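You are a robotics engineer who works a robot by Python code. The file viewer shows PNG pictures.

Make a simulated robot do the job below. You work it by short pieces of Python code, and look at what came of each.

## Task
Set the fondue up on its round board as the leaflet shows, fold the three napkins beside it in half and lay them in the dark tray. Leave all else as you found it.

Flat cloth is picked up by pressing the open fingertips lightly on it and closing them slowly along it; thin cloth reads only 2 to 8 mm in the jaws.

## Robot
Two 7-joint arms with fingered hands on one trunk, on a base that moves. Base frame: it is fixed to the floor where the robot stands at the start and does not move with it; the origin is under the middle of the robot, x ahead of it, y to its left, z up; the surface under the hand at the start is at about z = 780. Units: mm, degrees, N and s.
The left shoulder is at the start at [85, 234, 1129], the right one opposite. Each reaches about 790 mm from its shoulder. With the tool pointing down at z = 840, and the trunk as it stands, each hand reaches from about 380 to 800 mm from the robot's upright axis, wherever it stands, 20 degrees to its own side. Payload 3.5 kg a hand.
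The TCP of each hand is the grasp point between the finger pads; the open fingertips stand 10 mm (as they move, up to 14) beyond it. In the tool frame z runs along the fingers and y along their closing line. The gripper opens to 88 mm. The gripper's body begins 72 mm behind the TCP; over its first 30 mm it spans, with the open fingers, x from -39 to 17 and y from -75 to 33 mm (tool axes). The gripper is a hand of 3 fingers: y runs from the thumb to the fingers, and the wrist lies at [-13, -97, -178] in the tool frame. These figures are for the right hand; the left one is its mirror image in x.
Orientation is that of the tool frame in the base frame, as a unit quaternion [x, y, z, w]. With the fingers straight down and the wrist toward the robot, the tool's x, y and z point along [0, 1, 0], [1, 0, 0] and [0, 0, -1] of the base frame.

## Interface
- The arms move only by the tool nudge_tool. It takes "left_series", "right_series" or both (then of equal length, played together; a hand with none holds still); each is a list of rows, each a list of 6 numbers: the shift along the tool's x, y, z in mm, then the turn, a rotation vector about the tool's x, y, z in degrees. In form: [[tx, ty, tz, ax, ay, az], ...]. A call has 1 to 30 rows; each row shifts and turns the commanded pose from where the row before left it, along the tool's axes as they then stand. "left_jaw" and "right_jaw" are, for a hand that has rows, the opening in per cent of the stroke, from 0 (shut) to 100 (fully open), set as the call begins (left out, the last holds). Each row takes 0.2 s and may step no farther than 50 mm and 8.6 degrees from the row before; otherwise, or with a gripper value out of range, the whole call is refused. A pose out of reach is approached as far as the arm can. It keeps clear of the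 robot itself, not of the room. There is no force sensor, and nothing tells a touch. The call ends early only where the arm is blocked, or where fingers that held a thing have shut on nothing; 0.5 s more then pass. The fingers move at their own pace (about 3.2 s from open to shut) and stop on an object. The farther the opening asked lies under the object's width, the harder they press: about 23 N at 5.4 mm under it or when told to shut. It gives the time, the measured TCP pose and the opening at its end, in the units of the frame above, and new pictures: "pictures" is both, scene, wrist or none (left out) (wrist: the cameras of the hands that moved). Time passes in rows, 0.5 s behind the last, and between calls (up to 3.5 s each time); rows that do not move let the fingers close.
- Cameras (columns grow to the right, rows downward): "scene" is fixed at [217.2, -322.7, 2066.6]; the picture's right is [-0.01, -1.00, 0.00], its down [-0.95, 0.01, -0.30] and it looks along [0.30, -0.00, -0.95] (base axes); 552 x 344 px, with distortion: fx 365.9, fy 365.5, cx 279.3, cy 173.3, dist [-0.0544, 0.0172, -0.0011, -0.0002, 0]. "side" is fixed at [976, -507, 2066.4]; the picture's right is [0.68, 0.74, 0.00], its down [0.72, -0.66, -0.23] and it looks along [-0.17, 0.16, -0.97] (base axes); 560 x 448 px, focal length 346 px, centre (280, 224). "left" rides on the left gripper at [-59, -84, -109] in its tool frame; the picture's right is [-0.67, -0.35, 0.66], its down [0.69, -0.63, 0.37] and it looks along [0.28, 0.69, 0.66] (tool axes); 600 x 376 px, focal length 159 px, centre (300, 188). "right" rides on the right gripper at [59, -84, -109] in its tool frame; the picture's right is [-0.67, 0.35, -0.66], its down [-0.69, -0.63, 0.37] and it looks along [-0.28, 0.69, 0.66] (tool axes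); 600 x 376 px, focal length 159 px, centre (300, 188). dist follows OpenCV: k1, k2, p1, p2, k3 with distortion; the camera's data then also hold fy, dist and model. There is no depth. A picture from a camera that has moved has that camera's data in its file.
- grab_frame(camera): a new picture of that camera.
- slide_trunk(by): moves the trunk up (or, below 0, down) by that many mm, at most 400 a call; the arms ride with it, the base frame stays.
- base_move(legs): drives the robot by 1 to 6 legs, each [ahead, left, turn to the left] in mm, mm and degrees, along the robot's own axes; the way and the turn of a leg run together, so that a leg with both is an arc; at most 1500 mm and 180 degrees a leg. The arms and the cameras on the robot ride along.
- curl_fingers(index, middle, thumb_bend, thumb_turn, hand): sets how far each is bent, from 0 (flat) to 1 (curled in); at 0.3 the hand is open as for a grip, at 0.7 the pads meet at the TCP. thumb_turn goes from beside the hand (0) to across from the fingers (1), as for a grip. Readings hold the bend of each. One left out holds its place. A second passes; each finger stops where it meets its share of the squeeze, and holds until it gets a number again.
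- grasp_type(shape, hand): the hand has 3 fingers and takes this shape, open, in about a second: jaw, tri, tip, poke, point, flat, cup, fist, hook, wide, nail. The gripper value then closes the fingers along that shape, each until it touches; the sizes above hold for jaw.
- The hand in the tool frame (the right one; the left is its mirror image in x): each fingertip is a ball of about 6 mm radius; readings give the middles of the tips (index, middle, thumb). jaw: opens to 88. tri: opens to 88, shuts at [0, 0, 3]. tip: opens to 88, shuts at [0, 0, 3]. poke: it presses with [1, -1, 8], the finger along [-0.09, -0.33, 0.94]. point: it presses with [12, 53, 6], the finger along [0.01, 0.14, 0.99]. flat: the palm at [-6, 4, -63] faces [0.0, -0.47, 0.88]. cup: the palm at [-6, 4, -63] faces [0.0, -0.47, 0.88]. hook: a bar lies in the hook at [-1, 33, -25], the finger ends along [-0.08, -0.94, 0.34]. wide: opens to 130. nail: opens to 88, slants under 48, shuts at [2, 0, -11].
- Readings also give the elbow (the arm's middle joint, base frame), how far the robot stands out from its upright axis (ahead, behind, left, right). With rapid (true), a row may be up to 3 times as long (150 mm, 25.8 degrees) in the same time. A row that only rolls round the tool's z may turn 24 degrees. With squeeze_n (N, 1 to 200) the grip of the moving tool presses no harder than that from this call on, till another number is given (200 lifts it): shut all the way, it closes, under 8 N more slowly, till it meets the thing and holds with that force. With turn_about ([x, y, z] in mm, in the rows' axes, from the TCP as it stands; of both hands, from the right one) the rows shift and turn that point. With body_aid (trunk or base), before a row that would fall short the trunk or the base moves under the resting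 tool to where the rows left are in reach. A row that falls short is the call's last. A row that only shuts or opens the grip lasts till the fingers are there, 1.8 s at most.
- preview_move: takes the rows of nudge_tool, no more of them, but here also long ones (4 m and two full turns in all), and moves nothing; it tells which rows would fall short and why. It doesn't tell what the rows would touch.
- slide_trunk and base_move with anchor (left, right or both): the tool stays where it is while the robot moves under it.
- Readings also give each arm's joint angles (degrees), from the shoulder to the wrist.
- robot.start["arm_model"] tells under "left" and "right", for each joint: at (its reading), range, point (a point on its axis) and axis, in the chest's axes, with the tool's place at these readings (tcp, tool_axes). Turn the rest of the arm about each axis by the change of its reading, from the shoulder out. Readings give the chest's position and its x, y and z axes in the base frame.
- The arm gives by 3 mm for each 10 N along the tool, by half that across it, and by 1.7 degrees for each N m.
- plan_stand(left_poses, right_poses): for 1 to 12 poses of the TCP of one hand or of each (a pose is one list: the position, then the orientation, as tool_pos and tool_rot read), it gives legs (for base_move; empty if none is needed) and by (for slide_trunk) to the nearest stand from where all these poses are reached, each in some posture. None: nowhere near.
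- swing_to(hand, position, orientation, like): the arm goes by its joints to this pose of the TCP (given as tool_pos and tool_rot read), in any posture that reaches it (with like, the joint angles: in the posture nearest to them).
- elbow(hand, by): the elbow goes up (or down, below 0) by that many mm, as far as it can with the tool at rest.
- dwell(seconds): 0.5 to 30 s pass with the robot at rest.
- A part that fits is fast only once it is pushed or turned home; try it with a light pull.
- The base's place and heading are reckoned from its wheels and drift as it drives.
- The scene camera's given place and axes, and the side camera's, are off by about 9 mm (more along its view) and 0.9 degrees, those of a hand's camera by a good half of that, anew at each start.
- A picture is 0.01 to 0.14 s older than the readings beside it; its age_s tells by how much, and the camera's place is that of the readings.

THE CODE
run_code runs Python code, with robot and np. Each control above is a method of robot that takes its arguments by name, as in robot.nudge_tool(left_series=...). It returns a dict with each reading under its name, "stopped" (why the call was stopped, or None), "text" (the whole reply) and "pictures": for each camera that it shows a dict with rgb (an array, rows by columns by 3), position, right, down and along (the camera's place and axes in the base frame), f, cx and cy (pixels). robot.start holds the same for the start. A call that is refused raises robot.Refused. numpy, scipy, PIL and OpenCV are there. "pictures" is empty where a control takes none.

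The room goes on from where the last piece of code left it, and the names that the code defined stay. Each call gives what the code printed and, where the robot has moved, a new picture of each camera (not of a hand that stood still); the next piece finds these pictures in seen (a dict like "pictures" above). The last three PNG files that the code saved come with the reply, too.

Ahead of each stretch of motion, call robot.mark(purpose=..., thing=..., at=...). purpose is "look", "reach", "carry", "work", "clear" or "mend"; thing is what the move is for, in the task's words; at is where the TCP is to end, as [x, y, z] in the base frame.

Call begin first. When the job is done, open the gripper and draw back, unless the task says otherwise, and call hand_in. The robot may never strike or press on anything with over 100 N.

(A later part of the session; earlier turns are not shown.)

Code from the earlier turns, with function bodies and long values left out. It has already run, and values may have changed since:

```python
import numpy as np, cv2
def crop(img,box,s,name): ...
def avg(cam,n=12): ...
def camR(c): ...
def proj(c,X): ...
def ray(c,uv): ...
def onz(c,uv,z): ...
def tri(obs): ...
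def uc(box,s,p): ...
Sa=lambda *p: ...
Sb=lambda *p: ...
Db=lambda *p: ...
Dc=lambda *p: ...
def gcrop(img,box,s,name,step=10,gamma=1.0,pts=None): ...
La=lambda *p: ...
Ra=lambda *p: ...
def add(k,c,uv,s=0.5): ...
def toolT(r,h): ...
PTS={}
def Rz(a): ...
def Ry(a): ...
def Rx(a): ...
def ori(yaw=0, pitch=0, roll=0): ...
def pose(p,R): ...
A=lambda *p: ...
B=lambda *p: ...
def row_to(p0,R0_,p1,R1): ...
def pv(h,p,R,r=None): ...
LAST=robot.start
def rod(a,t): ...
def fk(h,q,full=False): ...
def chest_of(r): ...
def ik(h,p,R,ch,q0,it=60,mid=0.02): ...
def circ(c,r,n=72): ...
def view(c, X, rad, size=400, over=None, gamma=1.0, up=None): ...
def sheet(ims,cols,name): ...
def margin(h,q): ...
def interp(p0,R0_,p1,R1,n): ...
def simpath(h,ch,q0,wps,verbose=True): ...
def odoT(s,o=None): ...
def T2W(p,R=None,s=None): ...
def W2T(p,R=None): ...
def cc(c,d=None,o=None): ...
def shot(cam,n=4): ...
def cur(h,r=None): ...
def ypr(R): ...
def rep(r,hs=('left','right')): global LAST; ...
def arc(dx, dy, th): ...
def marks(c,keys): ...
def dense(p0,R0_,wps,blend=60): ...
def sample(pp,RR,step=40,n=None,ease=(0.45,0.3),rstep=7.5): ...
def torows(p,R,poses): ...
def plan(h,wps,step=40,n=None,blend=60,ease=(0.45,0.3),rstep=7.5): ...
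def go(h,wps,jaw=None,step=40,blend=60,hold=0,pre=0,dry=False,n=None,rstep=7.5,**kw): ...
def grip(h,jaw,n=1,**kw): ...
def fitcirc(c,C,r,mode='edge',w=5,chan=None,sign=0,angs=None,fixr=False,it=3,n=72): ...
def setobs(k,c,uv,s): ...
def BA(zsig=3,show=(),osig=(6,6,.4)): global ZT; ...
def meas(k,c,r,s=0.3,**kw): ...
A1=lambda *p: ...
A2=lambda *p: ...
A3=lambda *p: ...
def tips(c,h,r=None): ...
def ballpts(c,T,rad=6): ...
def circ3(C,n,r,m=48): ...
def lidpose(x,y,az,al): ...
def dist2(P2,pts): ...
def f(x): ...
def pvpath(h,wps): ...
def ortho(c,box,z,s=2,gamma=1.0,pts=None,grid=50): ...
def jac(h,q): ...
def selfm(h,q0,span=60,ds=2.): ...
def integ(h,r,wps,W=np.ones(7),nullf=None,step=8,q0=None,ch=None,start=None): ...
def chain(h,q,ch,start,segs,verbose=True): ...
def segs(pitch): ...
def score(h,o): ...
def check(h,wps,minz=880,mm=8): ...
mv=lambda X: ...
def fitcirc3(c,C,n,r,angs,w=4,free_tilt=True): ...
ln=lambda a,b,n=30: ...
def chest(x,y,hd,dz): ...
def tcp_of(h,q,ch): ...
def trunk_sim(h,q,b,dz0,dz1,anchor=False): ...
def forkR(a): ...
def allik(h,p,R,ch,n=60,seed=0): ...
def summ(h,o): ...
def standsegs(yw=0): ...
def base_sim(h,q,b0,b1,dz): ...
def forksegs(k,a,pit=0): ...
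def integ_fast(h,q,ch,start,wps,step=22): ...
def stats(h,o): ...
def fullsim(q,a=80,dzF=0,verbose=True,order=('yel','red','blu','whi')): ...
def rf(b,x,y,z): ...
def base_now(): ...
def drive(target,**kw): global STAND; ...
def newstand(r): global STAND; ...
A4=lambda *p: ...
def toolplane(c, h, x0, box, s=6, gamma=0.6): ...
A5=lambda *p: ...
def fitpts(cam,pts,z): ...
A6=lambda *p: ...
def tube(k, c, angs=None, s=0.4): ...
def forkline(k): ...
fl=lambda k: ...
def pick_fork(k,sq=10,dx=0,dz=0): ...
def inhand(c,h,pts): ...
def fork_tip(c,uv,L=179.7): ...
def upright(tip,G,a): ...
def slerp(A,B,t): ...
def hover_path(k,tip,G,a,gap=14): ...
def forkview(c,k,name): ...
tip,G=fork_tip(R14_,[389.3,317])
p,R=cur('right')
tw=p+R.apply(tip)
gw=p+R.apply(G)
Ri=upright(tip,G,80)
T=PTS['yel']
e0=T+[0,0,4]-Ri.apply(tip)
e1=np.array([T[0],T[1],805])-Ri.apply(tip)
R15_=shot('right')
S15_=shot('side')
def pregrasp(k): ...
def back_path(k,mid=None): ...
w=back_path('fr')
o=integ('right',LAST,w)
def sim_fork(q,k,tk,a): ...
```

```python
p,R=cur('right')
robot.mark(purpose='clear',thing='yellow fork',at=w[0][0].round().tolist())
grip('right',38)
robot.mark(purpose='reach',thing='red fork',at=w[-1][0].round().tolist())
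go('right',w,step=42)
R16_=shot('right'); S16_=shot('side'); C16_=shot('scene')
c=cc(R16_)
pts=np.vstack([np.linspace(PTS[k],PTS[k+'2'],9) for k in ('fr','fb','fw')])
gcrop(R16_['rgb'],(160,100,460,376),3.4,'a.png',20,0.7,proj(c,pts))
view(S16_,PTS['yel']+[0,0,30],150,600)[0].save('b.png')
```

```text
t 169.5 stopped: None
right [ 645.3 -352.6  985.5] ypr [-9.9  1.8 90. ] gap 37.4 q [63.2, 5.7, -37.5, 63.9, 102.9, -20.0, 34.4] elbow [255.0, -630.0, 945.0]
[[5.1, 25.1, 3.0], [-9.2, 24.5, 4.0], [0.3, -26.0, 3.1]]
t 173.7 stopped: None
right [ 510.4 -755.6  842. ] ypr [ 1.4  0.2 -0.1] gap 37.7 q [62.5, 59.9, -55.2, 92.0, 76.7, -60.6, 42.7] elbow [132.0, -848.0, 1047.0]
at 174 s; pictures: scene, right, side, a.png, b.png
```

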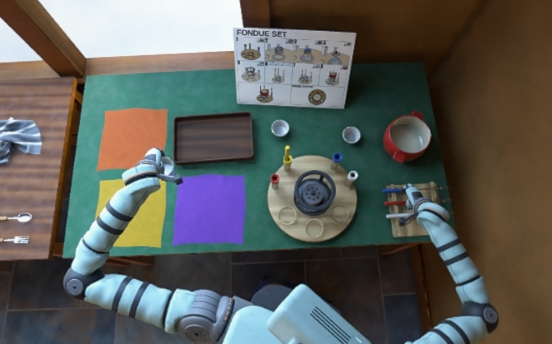

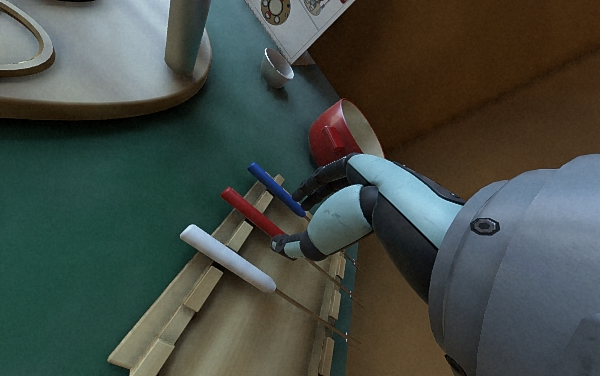

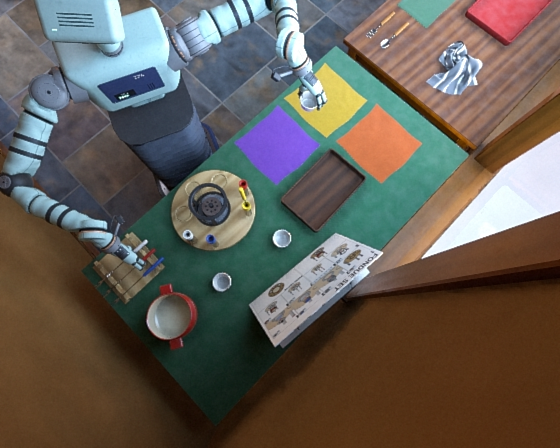

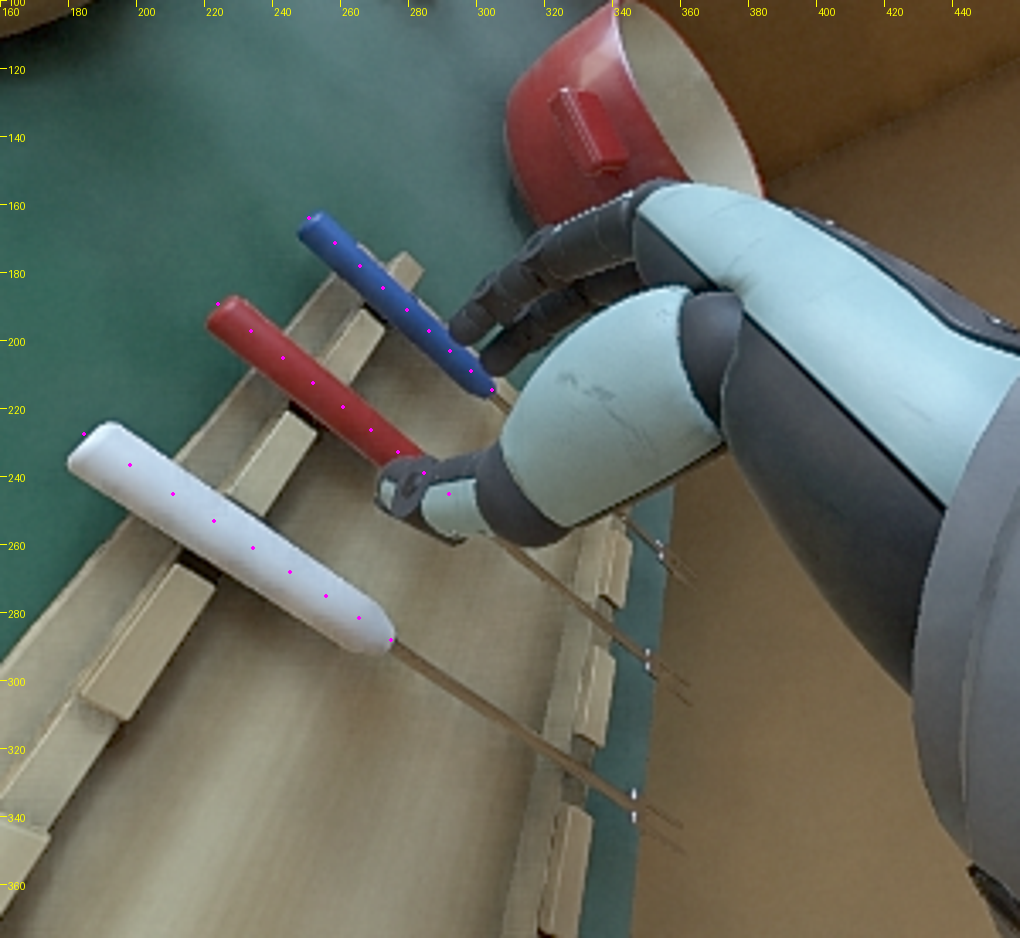

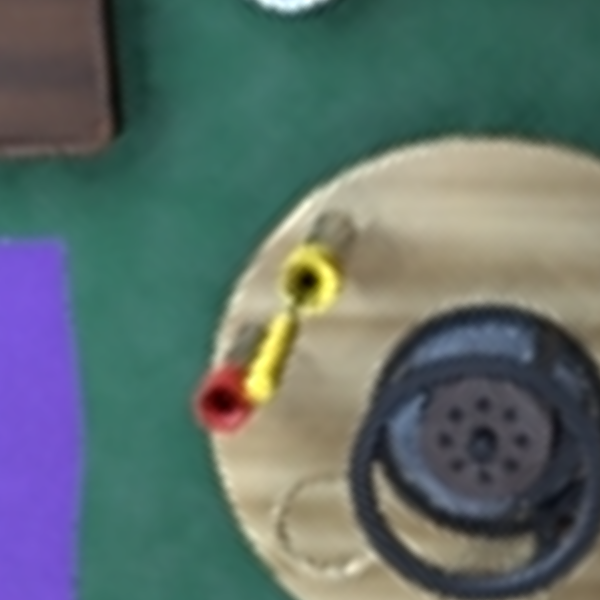

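```python
g,Rg=pregrasp('fr')
robot.mark(purpose='reach',thing='red fork',at=[round(g[0]),round(g[1]),804])
pick_fork('fr')
if LAST['right_finger_gap']>5:
    robot.mark(purpose='carry',thing='red fork',at=[576,-306,985])
    p,R=cur('right'); go('right',[(p+[0,0,28],R)],step=20)
    print(LAST['right_fingertips'])
    R17_=shot('right')
    T_=np.array(LAST['right_fingertips']); G=np.array([0,(T_[0,1]+T_[1,1])/4+T_[2,1]/2,2.6])
    X=inhand(R17_,'right',np.array([G+np.array([-179.7,0,0])*s for s in np.linspace(-0.33,1,9)]))
    uv=proj(cc(R17_),X); print(uv[-1])
    gcrop(R17_['rgb'],(330,250,410,330),11,'a.png',10,0.7,uv)
```

```text
t 174.9 stopped: None
right [ 510.5 -755.6  803.9] ypr [ 1.8 -0.  -0.2] gap 37.7 q [59.6, 57.0, -56.0, 88.5, 73.0, -56.4, 39.9] elbow [133.0, -841.0, 1027.0]
t 176.7 stopped: None
right [ 510.3 -755.6  804.2] ypr [ 1.8 -0.  -0.2] gap 5.8 q [59.6, 57.1, -56.0, 88.5, 72.9, -56.4, 39.9] elbow [133.0, -841.0, 1027.0]
[[3.9, 7.8, 2.7], [-8.9, 7.8, 4.9], [0.0, -11.6, 2.5]]
t 177.8 stopped: None
right [ 510.7 -755.6  832.3] ypr [ 1.8 -0.  -0.2] gap 5.5 q [61.7, 59.1, -55.2, 90.9, 76.2, -59.7, 41.2] elbow [132.0, -846.0, 1042.0]
[[4.2, 8.2, 4.7], [-8.9, 7.8, 4.9], [0.0, -11.6, 2.5]]
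[389.70766281 310.70519477]
at 178 s; pictures: scene, right, side, a.png
```

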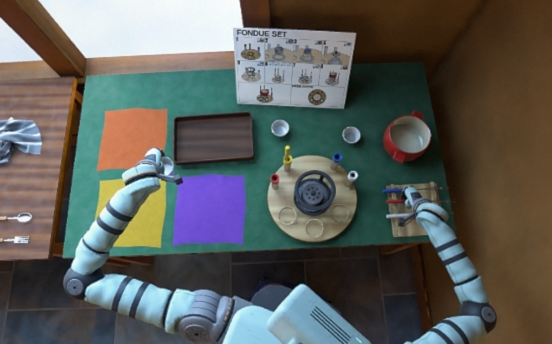

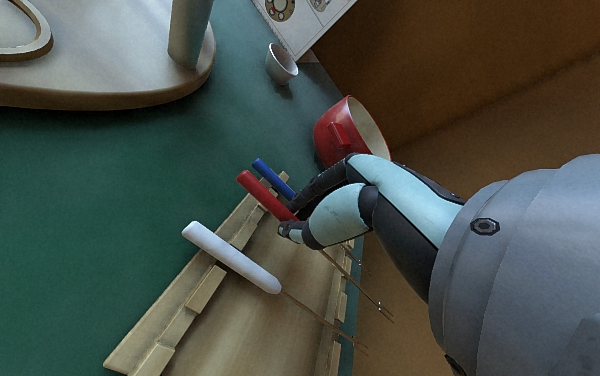

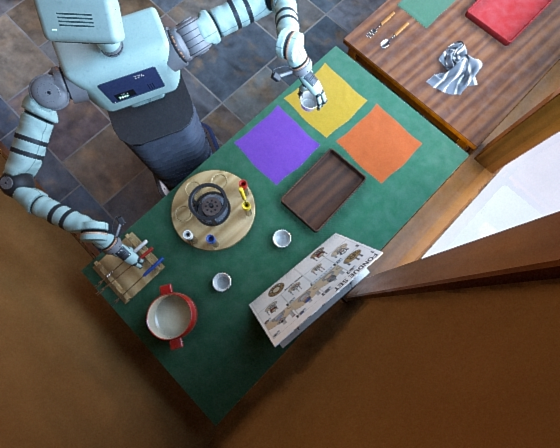

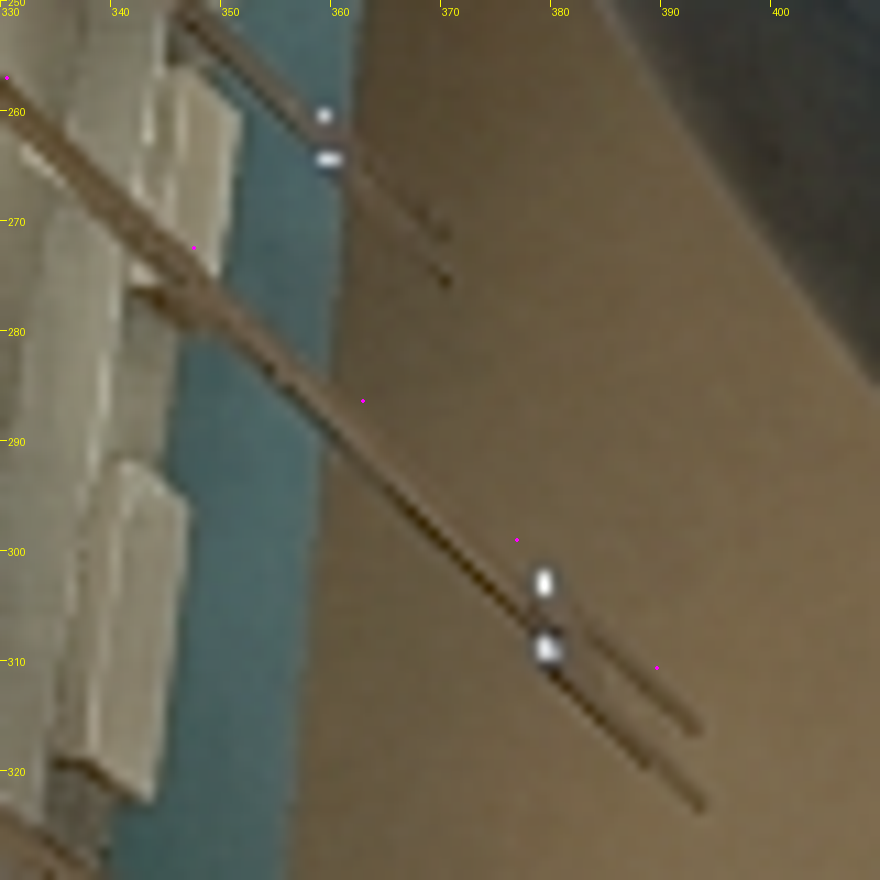

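```python
tip,G=fork_tip(R17_,[394,320.2]); print(tip,G)
w,Ri=hover_path('red',tip,G,70); print([x[0].round() for x in w])
print(check('right',w+[(w[-1][0]-[0,0,119],Ri)]))
pp,RR=dense(*cur('right'),w); tp=pp+RR.apply(tip)
for s in np.linspace(0,len(pp)-1,14).astype(int): print(pp[s].round(),tp[s].round())
```

```text
[-179.4076266   -10.88468553   -2.13940999] [ 0.  -1.8  2.6]
tip min z over board 924.0 overall 835.0 min y -935.0
[array([ 521., -741.,  960.]), array([ 550., -650., 1126.]), array([ 576., -309., 1118.]), array([ 576., -309., 1104.])]
model: q [49, 4, -44, 89, 10, -22, 121] elb [205, -618, 890] | elb min z 889 y -856..-617 | marg [98, 27, 92, 38, 45, 102, 45] | min|j6| 22
True
[ 511. -756.  832.] [ 506. -935.  835.]
[ 515. -749.  890.] [ 506. -927.  867.]
[ 520. -740.  944.] [ 508. -912.  894.]
[ 526. -725.  987.] [ 511. -886.  909.]
[ 532. -706. 1022.] [ 516. -850.  916.]
[ 538. -687. 1057.] [ 522. -809.  926.]
[ 544. -668. 1092.] [ 530. -763.  940.]
[ 550. -637. 1115.] [ 538. -709.  951.]
[ 555. -589. 1124.] [ 545. -644.  953.]
[ 559. -530. 1123.] [ 551. -573.  948.]
[ 564. -472. 1121.] [ 557. -502.  944.]
[ 568. -413. 1120.] [ 564. -431.  941.]
[ 573. -354. 1119.] [ 570. -360.  939.]
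[ 576. -309. 1104.] [ 576. -306.  924.]
at 178 s; pictures: none, as the robot has not moved
```

```python
go('right',w,step=42)
R18_=shot('right'); forkview(R18_,'red','a.png')
print(LAST['right_fingertips'])
```

```text
t 182.1 stopped: None
right [ 574.9 -309.3 1104.2] ypr [-19.9   2.7  91.5] gap 5.2 q [62.4, 5.3, -38.9, 97.1, 22.6, -41.6, 127.5] elbow [252.0, -628.0, 942.0]
[[4.2, 8.2, 4.7], [-9.9, 8.1, 3.8], [-1.5, -12.6, 3.3]]
at 182 s; pictures: scene, right, side, a.png
```

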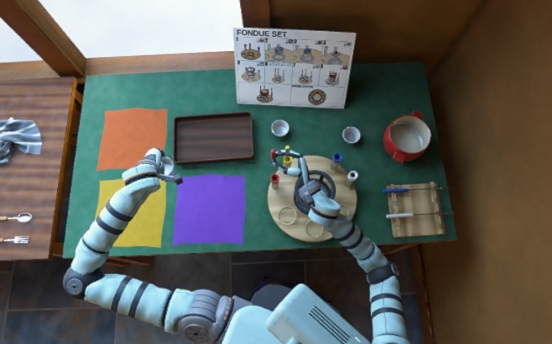

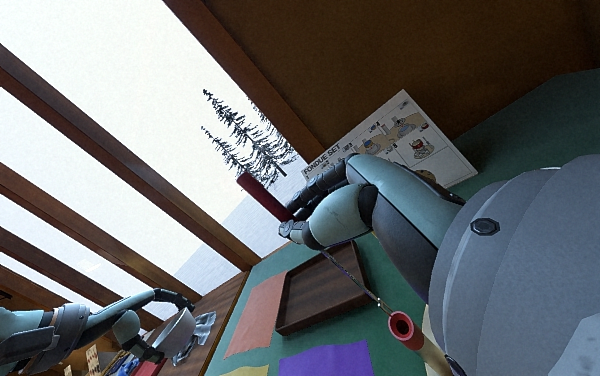

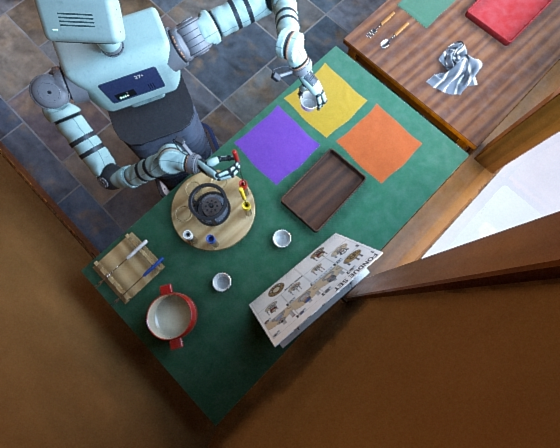

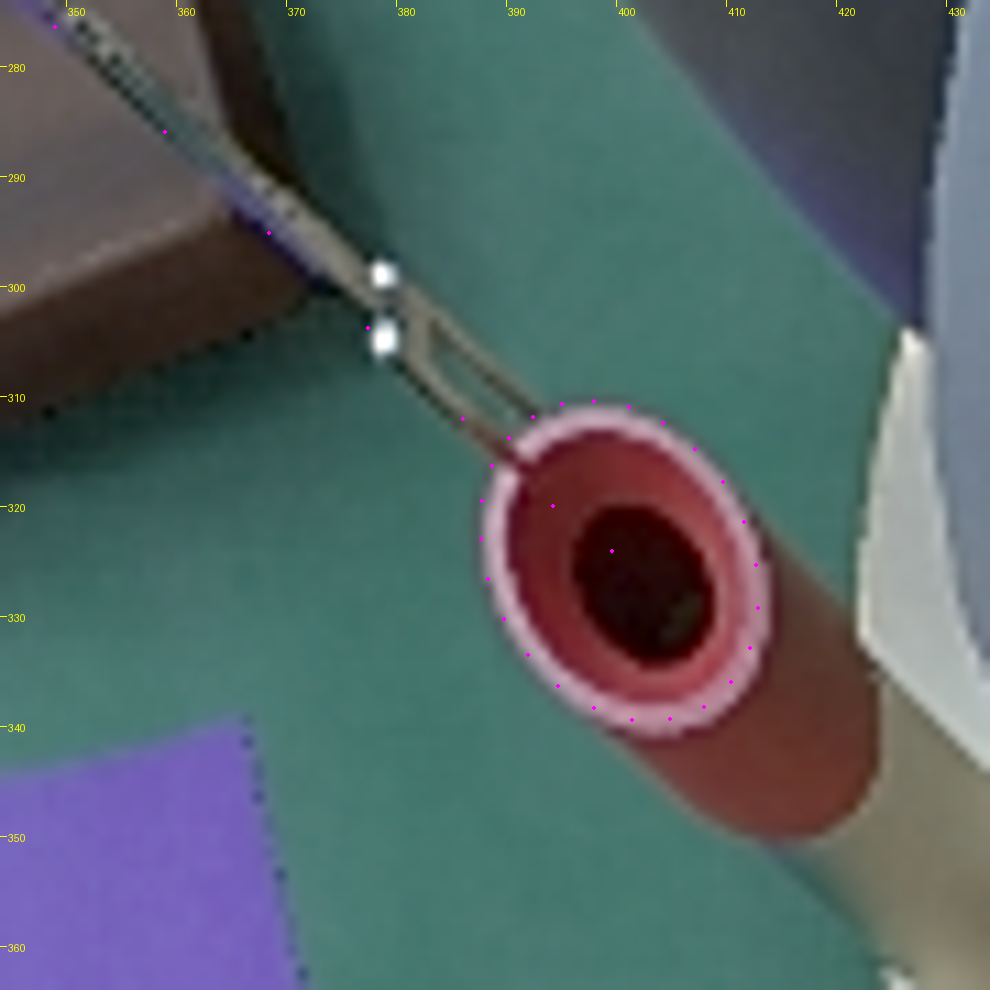

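```python
def insert_fork(c,uv,tk,a,name):
    global tip,G
    tip,G=fork_tip(c,uv); p,R=cur('right'); print('tip now',(p+R.apply(tip)).round(1),'tube',PTS[tk].round(1))
    Ri=upright(tip,G,a); T=PTS[tk]; e0=T+[0,0,4]-Ri.apply(tip); e1=np.array([T[0],T[1],804])-Ri.apply(tip)
    w=[(e0,Ri,3),(e1,Ri)]
    if not check('right',w,minz=860): print('model refuses'); return
    robot.mark(purpose='carry',thing=name,at=e1.round().tolist())
    go('right',w,step=22); print(LAST['right_fingertips'])
    c2=shot('right'); gcrop(c2['rgb'],(230,150,450,376),4,'a.png',20,0.7); return c2
R19_=insert_fork(R18_,[393.2,316],'red',70,'red fork')
```

```text
tip now [ 577.5 -306.4  924.5] tube [ 575.6 -305.7  909.8]
model: q [51, 4, -44, 89, 11, -23, 122] elb [210, -618, 894] | elb min z 893 y -627..-618 | marg [108, 27, 103, 48, 141, 123, 45] | min|j6| 23
t 184.0 stopped: None
right [ 577.1 -308.1  984.4] ypr [-19.8   1.8  91.2] gap 5.8 q [50.3, 3.6, -43.8, 88.3, 10.3, -23.2, 121.2] elbow [208.0, -618.0, 892.0]
[[5.0, 7.1, 3.6], [-9.9, 8.1, 3.8], [0.6, -12.2, 2.8]]
at 184 s; pictures: scene, right, side, a.png
```

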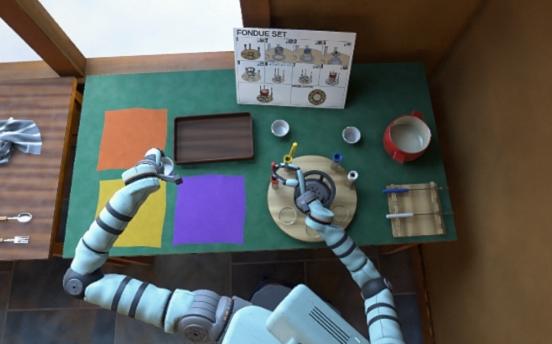

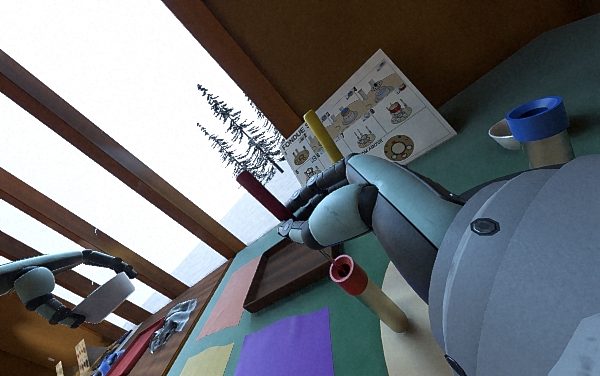

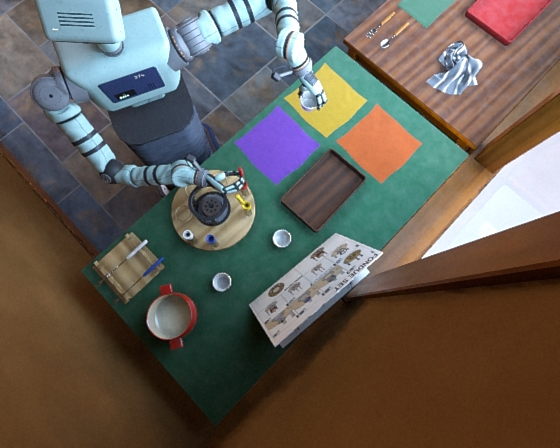

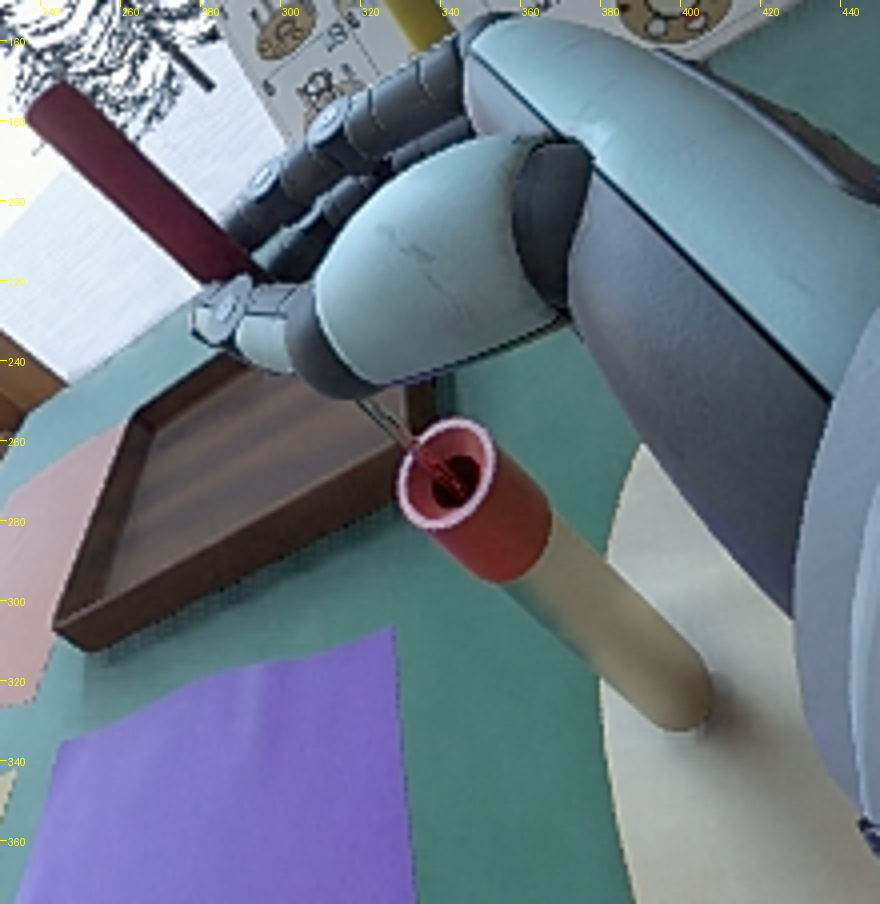

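```python
S19_=shot('side'); C19_=shot('scene')
T=PTS['yel']; V=np.array([[T[0],T[1],z] for z in (910,940,970,1000,1040)])
ims=[]
for c in (C16_,C19_,S16_,S19_):
    ims.append(view(c,T+[0,0,70],90,450,over=[V])[0])
sheet(ims,2,'a.png')
print(proj(cc(C19_),V[-1]),proj(cc(S19_),V[-1]),proj(cc(R19_),V[-1]))
gcrop(R19_['rgb'],(280,90,380,190),8,'b.png',10,0.7,proj(cc(R19_),V))
gcrop(C19_['rgb'],(265,130,325,190),12,'c.png',10,1,proj(cc(C19_),V))
```

```text
[[288.93711155 144.26539769]] [[242.66821788 193.08929948]] [[295.9589575  129.07151744]]
at 184 s; pictures: a.png, b.png, c.png
```

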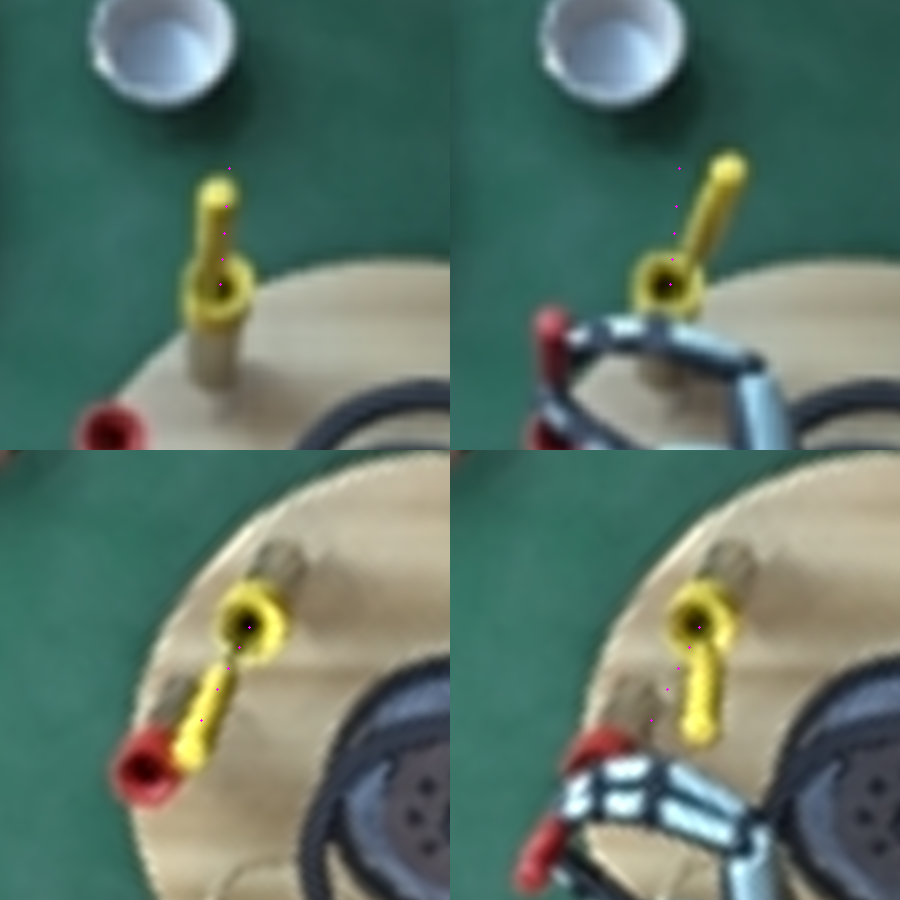

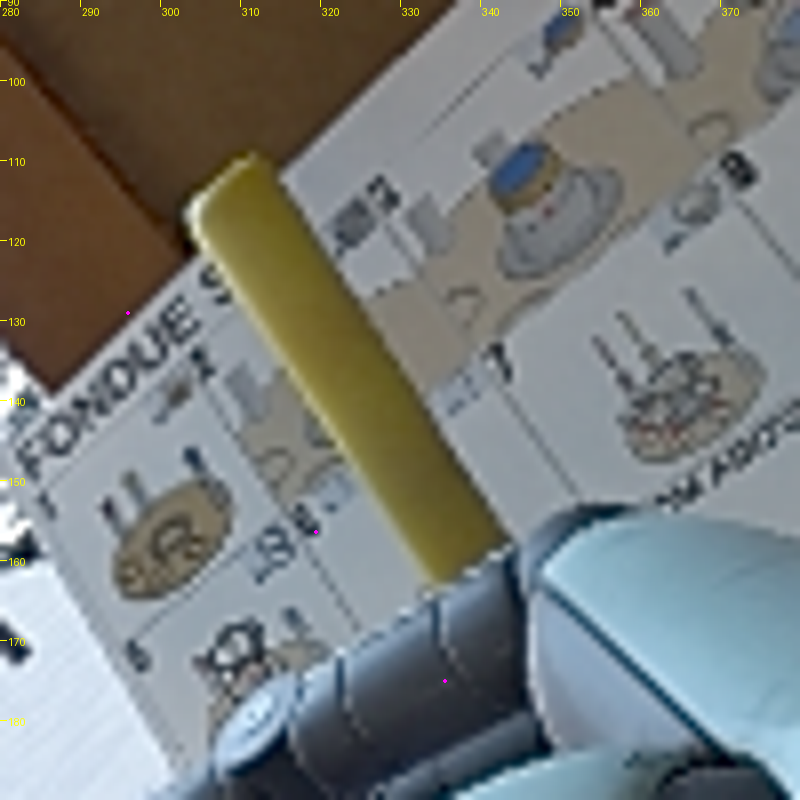

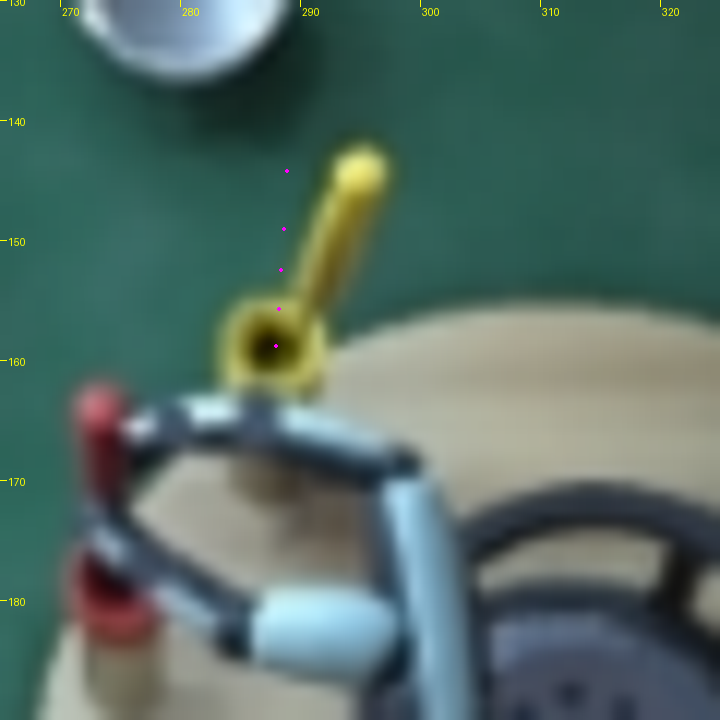

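```python
w=back_path('fb'); print([x[0].round() for x in w]); print(check('right',w))
o=integ('right',LAST,w)
for a in (50,60,70,80,90): print(a); q,s_,_=sim_fork(o[-1][0],'fb','blu',a)
```

```text
[array([ 558., -360.,  991.]), array([ 557., -690., 1005.]), array([ 557., -755.,  882.]), array([ 557., -755.,  842.])]
model: q [118, 38, -153, 76, 37, 8, 107] elb [262, -728, 1225] | elb min z 894 y -820..-626 | marg [36, 29, -10, 41, 100, 139, 49] | min|j6| 0
False
50
   pick q [111, 38, -148, 72, 37, 5, 105] elb [266, -737, 1192] | elb min z 1191 y -737..-730 | marg [53, 61, -5, 69, 127, 157, 66] | min|j6| 5
   lift q [116, 38, -152, 75, 37, 7, 106] elb [263, -731, 1216] | elb min z 1198 y -736..-730 | marg [54, 61, -5, 69, 127, 157, 66] | min|j6| 5
   hover q [68, 31, -41, 92, 20, -38, 148] elb [232, -748, 1003] | elb min z 1002 y -831..-731 | marg [39, 54, -6, 50, 87, 125, 24] | min|j6| 0
   in q [54, 23, -39, 85, 0, -23, 146] elb [202, -716, 930] | elb min z 930 y -746..-715 | marg [103, 46, 106, 52, 145, 127, 24] | min|j6| 23
60
   pick q [111, 38, -148, 72, 37, 5, 105] elb [266, -737, 1192] | elb min z 1191 y -737..-730 | marg [53, 61, -5, 69, 127, 157, 66] | min|j6| 5
   lift q [116, 38, -152, 75, 37, 7, 106] elb [263, -731, 1216] | elb min z 1198 y -736..-730 | marg [54, 61, -5, 69, 127, 157, 66] | min|j6| 5
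   hover q [118, 43, -120, 87, 123, 40, 68] elb [253, -734, 1238] | elb min z 1221 y -779..-731 | marg [39, 61, -8, 56, 40, 124, 52] | min|j6| 8
   in q [104, 35, -120, 79, 113, 50, 66] elb [278, -727, 1156] | elb min z 1156 y -734..-727 | marg [53, 58, 27, 57, 41, 114, 104] | min|j6| 40
70
   pick q [111, 38, -148, 72, 37, 5, 105] elb [266, -737, 1192] | elb min z 1191 y -737..-730 | marg [53, 61, -5, 69, 127, 157, 66] | min|j6| 5
   lift q [116, 38, -152, 75, 37, 7, 106] elb [263, -731, 1216] | elb min z 1198 y -736..-730 | marg [54, 61, -5, 69, 127, 157, 66] | min|j6| 5
   hover q [116, 42, -120, 79, 94, 38, 96] elb [257, -735, 1227] | elb min z 1221 y -747..-728 | marg [40, 61, -10, 65, 70, 118, 47] | min|j6| 8
   in q [102, 34, -120, 70, 90, 47, 89] elb [279, -727, 1145] | elb min z 1145 y -735..-726 | marg [55, 57, 27, 65, 70, 117, 77] | min|j6| 38
80
   pick q [111, 38, -148, 72, 37, 5, 105] elb [266, -737, 1192] | elb min z 1191 y -737..-730 | marg [53, 61, -5, 69, 127, 157, 66] | min|j6| 5
   lift q [116, 38, -152, 75, 37, 7, 106] elb [263, -731, 1216] | elb min z 1198 y -736..-730 | marg [54, 61, -5, 69, 127, 157, 66] | min|j6| 5
   hover q [117, 36, -128, 67, 72, 51, 117] elb [272, -712, 1224] | elb min z 1221 y -733..-711 | marg [41, 59, -12, 60, 92, 104, 44] | min|j6| 8
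   in q [102, 29, -127, 58, 70, 57, 108] elb [290, -706, 1138] | elb min z 1137 y -713..-705 | marg [54, 52, 19, 56, 92, 107, 56] | min|j6| 50
90
   pick q [111, 38, -148, 72, 37, 5, 105] elb [266, -737, 1192] | elb min z 1191 y -737..-730 | marg [53, 61, -5, 69, 127, 157, 66] | min|j6| 5
   lift q [116, 38, -152, 75, 37, 7, 106] elb [263, -731, 1216] | elb min z 1198 y -736..-730 | marg [54, 61, -5, 69, 127, 157, 66] | min|j6| 5
   hover q [115, 29, -135, 51, 58, 67, 129] elb [290, -689, 1202] | elb min z 1202 y -729..-688 | marg [43, 52, -13, 47, 106, 89, 41] | min|j6| 9
   in q [99, 21, -134, 38, 56, 72, 122] elb [302, -676, 1107] | elb min z 1107 y -688..-676 | marg [56, 44, 12, 36, 106, 92, 44] | min|j6| 67
at 184 s; pictures: none, as the robot has not moved
```

```python
def back_search(k):
    p,R=cur('right'); g,Rg=pregrasp(k); w0=p-R.apply([0,0,50])+[0,0,12]; res=[]
    for mx in (520,560,600):
      for my in (-560,-620,-690):
        for mz in (1005,1050):
          for f in (0.5,0.75,0.95):
            w=[(w0,R,25),(np.array([mx,my,mz],float),slerp(R,Rg,f),90),(g+[0,0,40],Rg,35),(g,Rg)]
            o=integ('right',LAST,w,step=14); Q=np.array([x[0] for x in o]); s=score('right',o)
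            L=np.linalg.norm(np.diff([p]+[x[0] for x in w],axis=0),axis=1).sum()
            res.append((abs(Q[:,5]).min(),s[0],s[2],L,mx,my,mz,f,w,Q[-1]))
    res.sort(key=lambda r:-min(r[0],r[1],25)+r[3]/100)
    for r in res[:8]: print(np.round(r[:8],1),r[9].round())
    return res
res=back_search('fb')
```

```text
[ 2.300e+01  2.980e+01  8.952e+02  5.269e+02  5.600e+02 -5.600e+02
  1.005e+03  8.000e-01] [ 89.  56. -93.  77.  91. -38.  36.]
[ 2.300e+01  2.980e+01  8.952e+02  5.269e+02  5.600e+02 -5.600e+02
  1.005e+03  1.000e+00] [ 86.  56. -88.  77.  89. -41.  36.]
[ 2.300e+01  2.980e+01  8.952e+02  5.337e+02  5.200e+02 -5.600e+02
  1.005e+03  8.000e-01] [ 86.  56. -88.  77.  89. -41.  36.]
[ 2.300e+01  2.980e+01  8.952e+02  5.337e+02  5.200e+02 -5.600e+02
  1.005e+03  1.000e+00] [ 84.  56. -85.  77.  88. -43.  36.]
[ 2.300e+01  2.980e+01  8.952e+02  5.347e+02  6.000e+02 -5.600e+02
  1.005e+03  8.000e-01] [ 92.  56. -98.  77.  93. -35.  36.]
[ 2.300e+01  2.980e+01  8.952e+02  5.347e+02  6.000e+02 -5.600e+02
  1.005e+03  1.000e+00] [ 88.  56. -92.  77.  91. -38.  36.]
[ 2.300e+01  2.980e+01  8.952e+02  5.389e+02  5.600e+02 -6.200e+02
  1.005e+03  1.000e+00] [ 89.  56. -94.  77.  91. -37.  36.]
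[ 2.300e+01  2.990e+01  8.952e+02  5.456e+02  5.200e+02 -6.200e+02
  1.005e+03  8.000e-01] [ 90.  56. -96.  77.  92. -36.  36.]
at 184 s; pictures: none, as the robot has not moved
```

```python
np.set_printoptions(suppress=True)
p,R=cur('right'); g,Rg=pregrasp('fb'); w0=p-R.apply([0,0,50])+[0,0,12]
for m,f in (([520,-560,1005],0.95),([500,-520,1000],0.9),([520,-560,980],0.95)):
    w=[(w0,R,25),(np.array(m,float),slerp(R,Rg,f),90),(g+[0,0,45],Rg,35),(g,Rg)]
    o=integ('right',LAST,w); print(m,f,summ('right',o))
    for a in (60,70,80): print(a); q,s_,_=sim_fork(o[-1][0],'fb','blu',a)
```

```text
[520, -560, 1005] 0.95 q [84, 56, -84, 77, 88, -43, 36] elb [191, -822, 1108] | elb min z 895 y -826..-626 | marg [67, 29, 63, 37, 72, 101, 49] | min|j6| 22
60
   pick q [80, 53, -85, 73, 85, -39, 35] elb [196, -816, 1086] | elb min z 1086 y -820..-815 | marg [87, 76, 62, 68, 76, 122, 136] | min|j6| 39
   lift q [83, 55, -84, 76, 87, -42, 36] elb [193, -820, 1102] | elb min z 1090 y -820..-816 | marg [87, 76, 62, 68, 77, 122, 136] | min|j6| 39
   hover q [110, 46, -106, 87, 127, 32, 58] elb [247, -758, 1206] | elb min z 1105 y -835..-758 | marg [59, 69, 41, 56, 36, 118, 102] | min|j6| 2
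   in q [95, 39, -105, 79, 112, 40, 60] elb [263, -751, 1122] | elb min z 1122 y -758..-751 | marg [61, 62, 41, 57, 38, 124, 112] | min|j6| 32
70
   pick q [80, 53, -85, 73, 85, -39, 35] elb [196, -816, 1086] | elb min z 1086 y -820..-815 | marg [87, 76, 62, 68, 76, 122, 136] | min|j6| 39
   lift q [83, 55, -84, 76, 87, -42, 36] elb [193, -820, 1102] | elb min z 1090 y -820..-816 | marg [87, 76, 62, 68, 77, 122, 136] | min|j6| 39
   hover q [82, 42, -62, 79, 131, -4, 43] elb [238, -778, 1085] | elb min z 1084 y -830..-777 | marg [82, 65, 63, 65, 26, 114, 128] | min|j6| 3
   in q [62, 27, -42, 70, 127, -17, 24] elb [221, -732, 967] | elb min z 966 y -776..-732 | marg [89, 50, 86, 65, 34, 147, 130] | min|j6| 4
80
   pick q [80, 53, -85, 73, 85, -39, 35] elb [196, -816, 1086] | elb min z 1086 y -820..-815 | marg [87, 76, 62, 68, 76, 122, 136] | min|j6| 39
   lift q [83, 55, -84, 76, 87, -42, 36] elb [193, -820, 1102] | elb min z 1090 y -820..-816 | marg [87, 76, 62, 68, 77, 122, 136] | min|j6| 39
   hover q [79, 36, -51, 67, 149, -27, 28] elb [249, -757, 1061] | elb min z 1060 y -827..-757 | marg [82, 59, 63, 61, 14, 107, 137] | min|j6| 27
   in q [66, 25, -42, 57, 151, -35, 11] elb [241, -722, 984] | elb min z 984 y -755..-721 | marg [92, 48, 97, 55, 13, 129, 145] | min|j6| 27
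[500, -520, 1000] 0.9 q [81, 56, -80, 77, 87, -45, 36] elb [189, -823, 1099] | elb min z 895 y -828..-626 | marg [70, 29, 67, 33, 73, 98, 49] | min|j6| 22
60
   pick q [78, 53, -81, 73, 84, -41, 34] elb [193, -816, 1078] | elb min z 1078 y -821..-816 | marg [89, 76, 66, 68, 77, 119, 137] | min|j6| 41
   lift q [80, 55, -80, 76, 86, -44, 35] elb [190, -821, 1094] | elb min z 1082 y -821..-817 | marg [90, 76, 66, 68, 78, 120, 137] | min|j6| 42
   hover q [112, 45, -110, 87, 126, 34, 61] elb [248, -753, 1215] | elb min z 1097 y -835..-752 | marg [56, 68, 37, 56, 37, 116, 92] | min|j6| 3
   in q [98, 38, -110, 79, 112, 43, 62] elb [267, -745, 1132] | elb min z 1132 y -753..-745 | marg [59, 61, 37, 57, 39, 121, 110] | min|j6| 34
70
   pick q [78, 53, -81, 73, 84, -41, 34] elb [193, -816, 1078] | elb min z 1078 y -821..-816 | marg [89, 76, 66, 68, 77, 119, 137] | min|j6| 41
   lift q [80, 55, -80, 76, 86, -44, 35] elb [190, -821, 1094] | elb min z 1082 y -821..-817 | marg [90, 76, 66, 68, 78, 120, 137] | min|j6| 42
   hover q [82, 42, -62, 79, 126, -5, 47] elb [238, -777, 1083] | elb min z 1083 y -830..-777 | marg [84, 65, 67, 65, 28, 112, 124] | min|j6| 4
   in q [61, 27, -41, 70, 125, -17, 26] elb [221, -730, 964] | elb min z 963 y -776..-729 | marg [90, 50, 86, 65, 38, 147, 126] | min|j6| 5
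80
   pick q [78, 53, -81, 73, 84, -41, 34] elb [193, -816, 1078] | elb min z 1078 y -821..-816 | marg [89, 76, 66, 68, 77, 119, 137] | min|j6| 41
   lift q [80, 55, -80, 76, 86, -44, 35] elb [190, -821, 1094] | elb min z 1082 y -821..-817 | marg [90, 76, 66, 68, 78, 120, 137] | min|j6| 42
   hover q [78, 35, -49, 67, 146, -28, 30] elb [250, -755, 1057] | elb min z 1056 y -827..-755 | marg [84, 58, 67, 61, 16, 105, 137] | min|j6| 28
   in q [66, 25, -40, 57, 148, -36, 13] elb [240, -719, 981] | elb min z 981 y -753..-719 | marg [93, 48, 98, 55, 16, 128, 143] | min|j6| 28
[520, -560, 980] 0.95 q [85, 56, -86, 77, 89, -42, 36] elb [192, -821, 1111] | elb min z 895 y -825..-626 | marg [68, 29, 61, 37, 72, 104, 49] | min|j6| 22
60
   pick q [81, 53, -86, 73, 85, -38, 35] elb [197, -815, 1090] | elb min z 1089 y -820..-815 | marg [86, 76, 61, 68, 76, 123, 136] | min|j6| 38
   lift q [84, 55, -86, 76, 88, -41, 36] elb [194, -820, 1106] | elb min z 1093 y -819..-816 | marg [86, 77, 61, 68, 76, 123, 136] | min|j6| 38
   hover q [109, 46, -105, 87, 128, 31, 57] elb [246, -761, 1202] | elb min z 1108 y -835..-760 | marg [60, 69, 42, 56, 35, 119, 105] | min|j6| 1
   in q [94, 39, -103, 79, 112, 39, 59] elb [261, -753, 1118] | elb min z 1117 y -761..-753 | marg [62, 62, 42, 57, 37, 125, 113] | min|j6| 31
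70
   pick q [81, 53, -86, 73, 85, -38, 35] elb [197, -815, 1090] | elb min z 1089 y -820..-815 | marg [86, 76, 61, 68, 76, 123, 136] | min|j6| 38
   lift q [84, 55, -86, 76, 88, -41, 36] elb [194, -820, 1106] | elb min z 1093 y -819..-816 | marg [86, 77, 61, 68, 76, 123, 136] | min|j6| 38
   hover q [82, 42, -63, 79, 132, -4, 41] elb [238, -778, 1086] | elb min z 1085 y -830..-777 | marg [82, 65, 62, 65, 25, 114, 129] | min|j6| 3
   in q [62, 28, -43, 70, 129, -16, 23] elb [222, -733, 968] | elb min z 968 y -776..-733 | marg [89, 51, 85, 65, 32, 148, 132] | min|j6| 4
80
   pick q [81, 53, -86, 73, 85, -38, 35] elb [197, -815, 1090] | elb min z 1089 y -820..-815 | marg [86, 76, 61, 68, 76, 123, 136] | min|j6| 38
   lift q [84, 55, -86, 76, 88, -41, 36] elb [194, -820, 1106] | elb min z 1093 y -819..-816 | marg [86, 77, 61, 68, 76, 123, 136] | min|j6| 38
   hover q [79, 36, -52, 67, 150, -27, 27] elb [249, -758, 1063] | elb min z 1062 y -827..-757 | marg [81, 59, 62, 61, 13, 107, 137] | min|j6| 26
   in q [67, 26, -43, 57, 152, -35, 11] elb [241, -723, 986] | elb min z 985 y -756..-722 | marg [92, 49, 96, 55, 12, 129, 146] | min|j6| 27
at 184 s; pictures: none, as the robot has not moved
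```

```python
w=[(w0,R,25),(np.array([500,-520,1000.]),slerp(R,Rg,0.9),90),(g+[0,0,45],Rg,35),(g,Rg)]
robot.mark(purpose='clear',thing='red fork',at=w0.round().tolist())
grip('right',35)
robot.mark(purpose='reach',thing='blue fork',at=[round(g[0]),round(g[1]),804])
go('right',w,step=42)
R20_=shot('right'); c=cc(R20_)
pts=np.vstack([np.linspace(PTS[k],PTS[k+'2'],9) for k in ('fb','fw')])
gcrop(R20_['rgb'],(160,100,460,376),3.4,'a.png',20,0.7,proj(c,pts))
for a in (70,75,80): print(a); sim_fork(LAST['right_joint angles'],'fb','blu',a)
```

```text
t 185.6 stopped: None
right [ 576.9 -308.5  983.6] ypr [-19.8   1.7  91.1] gap 31.6 q [50.2, 3.7, -43.8, 88.5, 10.4, -23.3, 121.2] elbow [208.0, -618.0, 892.0]
[[4.9, 22.7, 4.1], [-10.3, 22.9, 3.9], [0.1, -24.5, 2.5]]
t 190.3 stopped: None
right [ 555.3 -754.5  839.9] ypr [ 1.2 -0.1  0.2] gap 31.6 q [80.4, 56.9, -79.0, 79.5, 84.8, -46.6, 39.2] elbow [182.0, -831.0, 1096.0]
70
   pick q [77, 54, -80, 76, 82, -42, 37] elb [187, -822, 1076] | elb min z 1075 y -827..-822 | marg [90, 77, 67, 65, 79, 118, 134] | min|j6| 42
   lift q [79, 56, -79, 79, 84, -45, 37] elb [184, -827, 1092] | elb min z 1079 y -827..-823 | marg [91, 78, 68, 65, 80, 119, 135] | min|j6| 43
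   hover q [83, 44, -64, 81, 123, -2, 51] elb [235, -785, 1089] | elb min z 1089 y -836..-784 | marg [84, 67, 68, 62, 30, 112, 120] | min|j6| 1
   in q [60, 28, -41, 73, 120, -16, 30] elb [216, -736, 960] | elb min z 960 y -783..-736 | marg [88, 51, 84, 63, 42, 148, 122] | min|j6| 2
75
   pick q [77, 54, -80, 76, 82, -42, 37] elb [187, -822, 1076] | elb min z 1075 y -827..-822 | marg [90, 77, 67, 65, 79, 118, 134] | min|j6| 42
   lift q [79, 56, -79, 79, 84, -45, 37] elb [184, -827, 1092] | elb min z 1079 y -827..-823 | marg [91, 78, 68, 65, 80, 119, 135] | min|j6| 43
   hover q [78, 40, -54, 76, 134, -16, 39] elb [238, -773, 1061] | elb min z 1061 y -835..-773 | marg [85, 63, 68, 65, 24, 110, 131] | min|j6| 15
   in q [62, 27, -40, 67, 135, -25, 20] elb [224, -732, 966] | elb min z 966 y -771..-731 | marg [93, 50, 94, 65, 29, 139, 134] | min|j6| 15
80
   pick q [77, 54, -80, 76, 82, -42, 37] elb [187, -822, 1076] | elb min z 1075 y -827..-822 | marg [90, 77, 67, 65, 79, 118, 134] | min|j6| 42
   lift q [79, 56, -79, 79, 84, -45, 37] elb [184, -827, 1092] | elb min z 1079 y -827..-823 | marg [91, 78, 68, 65, 80, 119, 135] | min|j6| 43
   hover q [77, 37, -49, 70, 144, -27, 32] elb [245, -763, 1054] | elb min z 1054 y -833..-762 | marg [84, 60, 68, 64, 18, 106, 135] | min|j6| 26
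   in q [64, 26, -40, 61, 145, -34, 15] elb [235, -726, 976] | elb min z 975 y -761..-726 | marg [94, 49, 98, 59, 19, 130, 141] | min|j6| 26
at 190 s; pictures: scene, right, side, a.png
```

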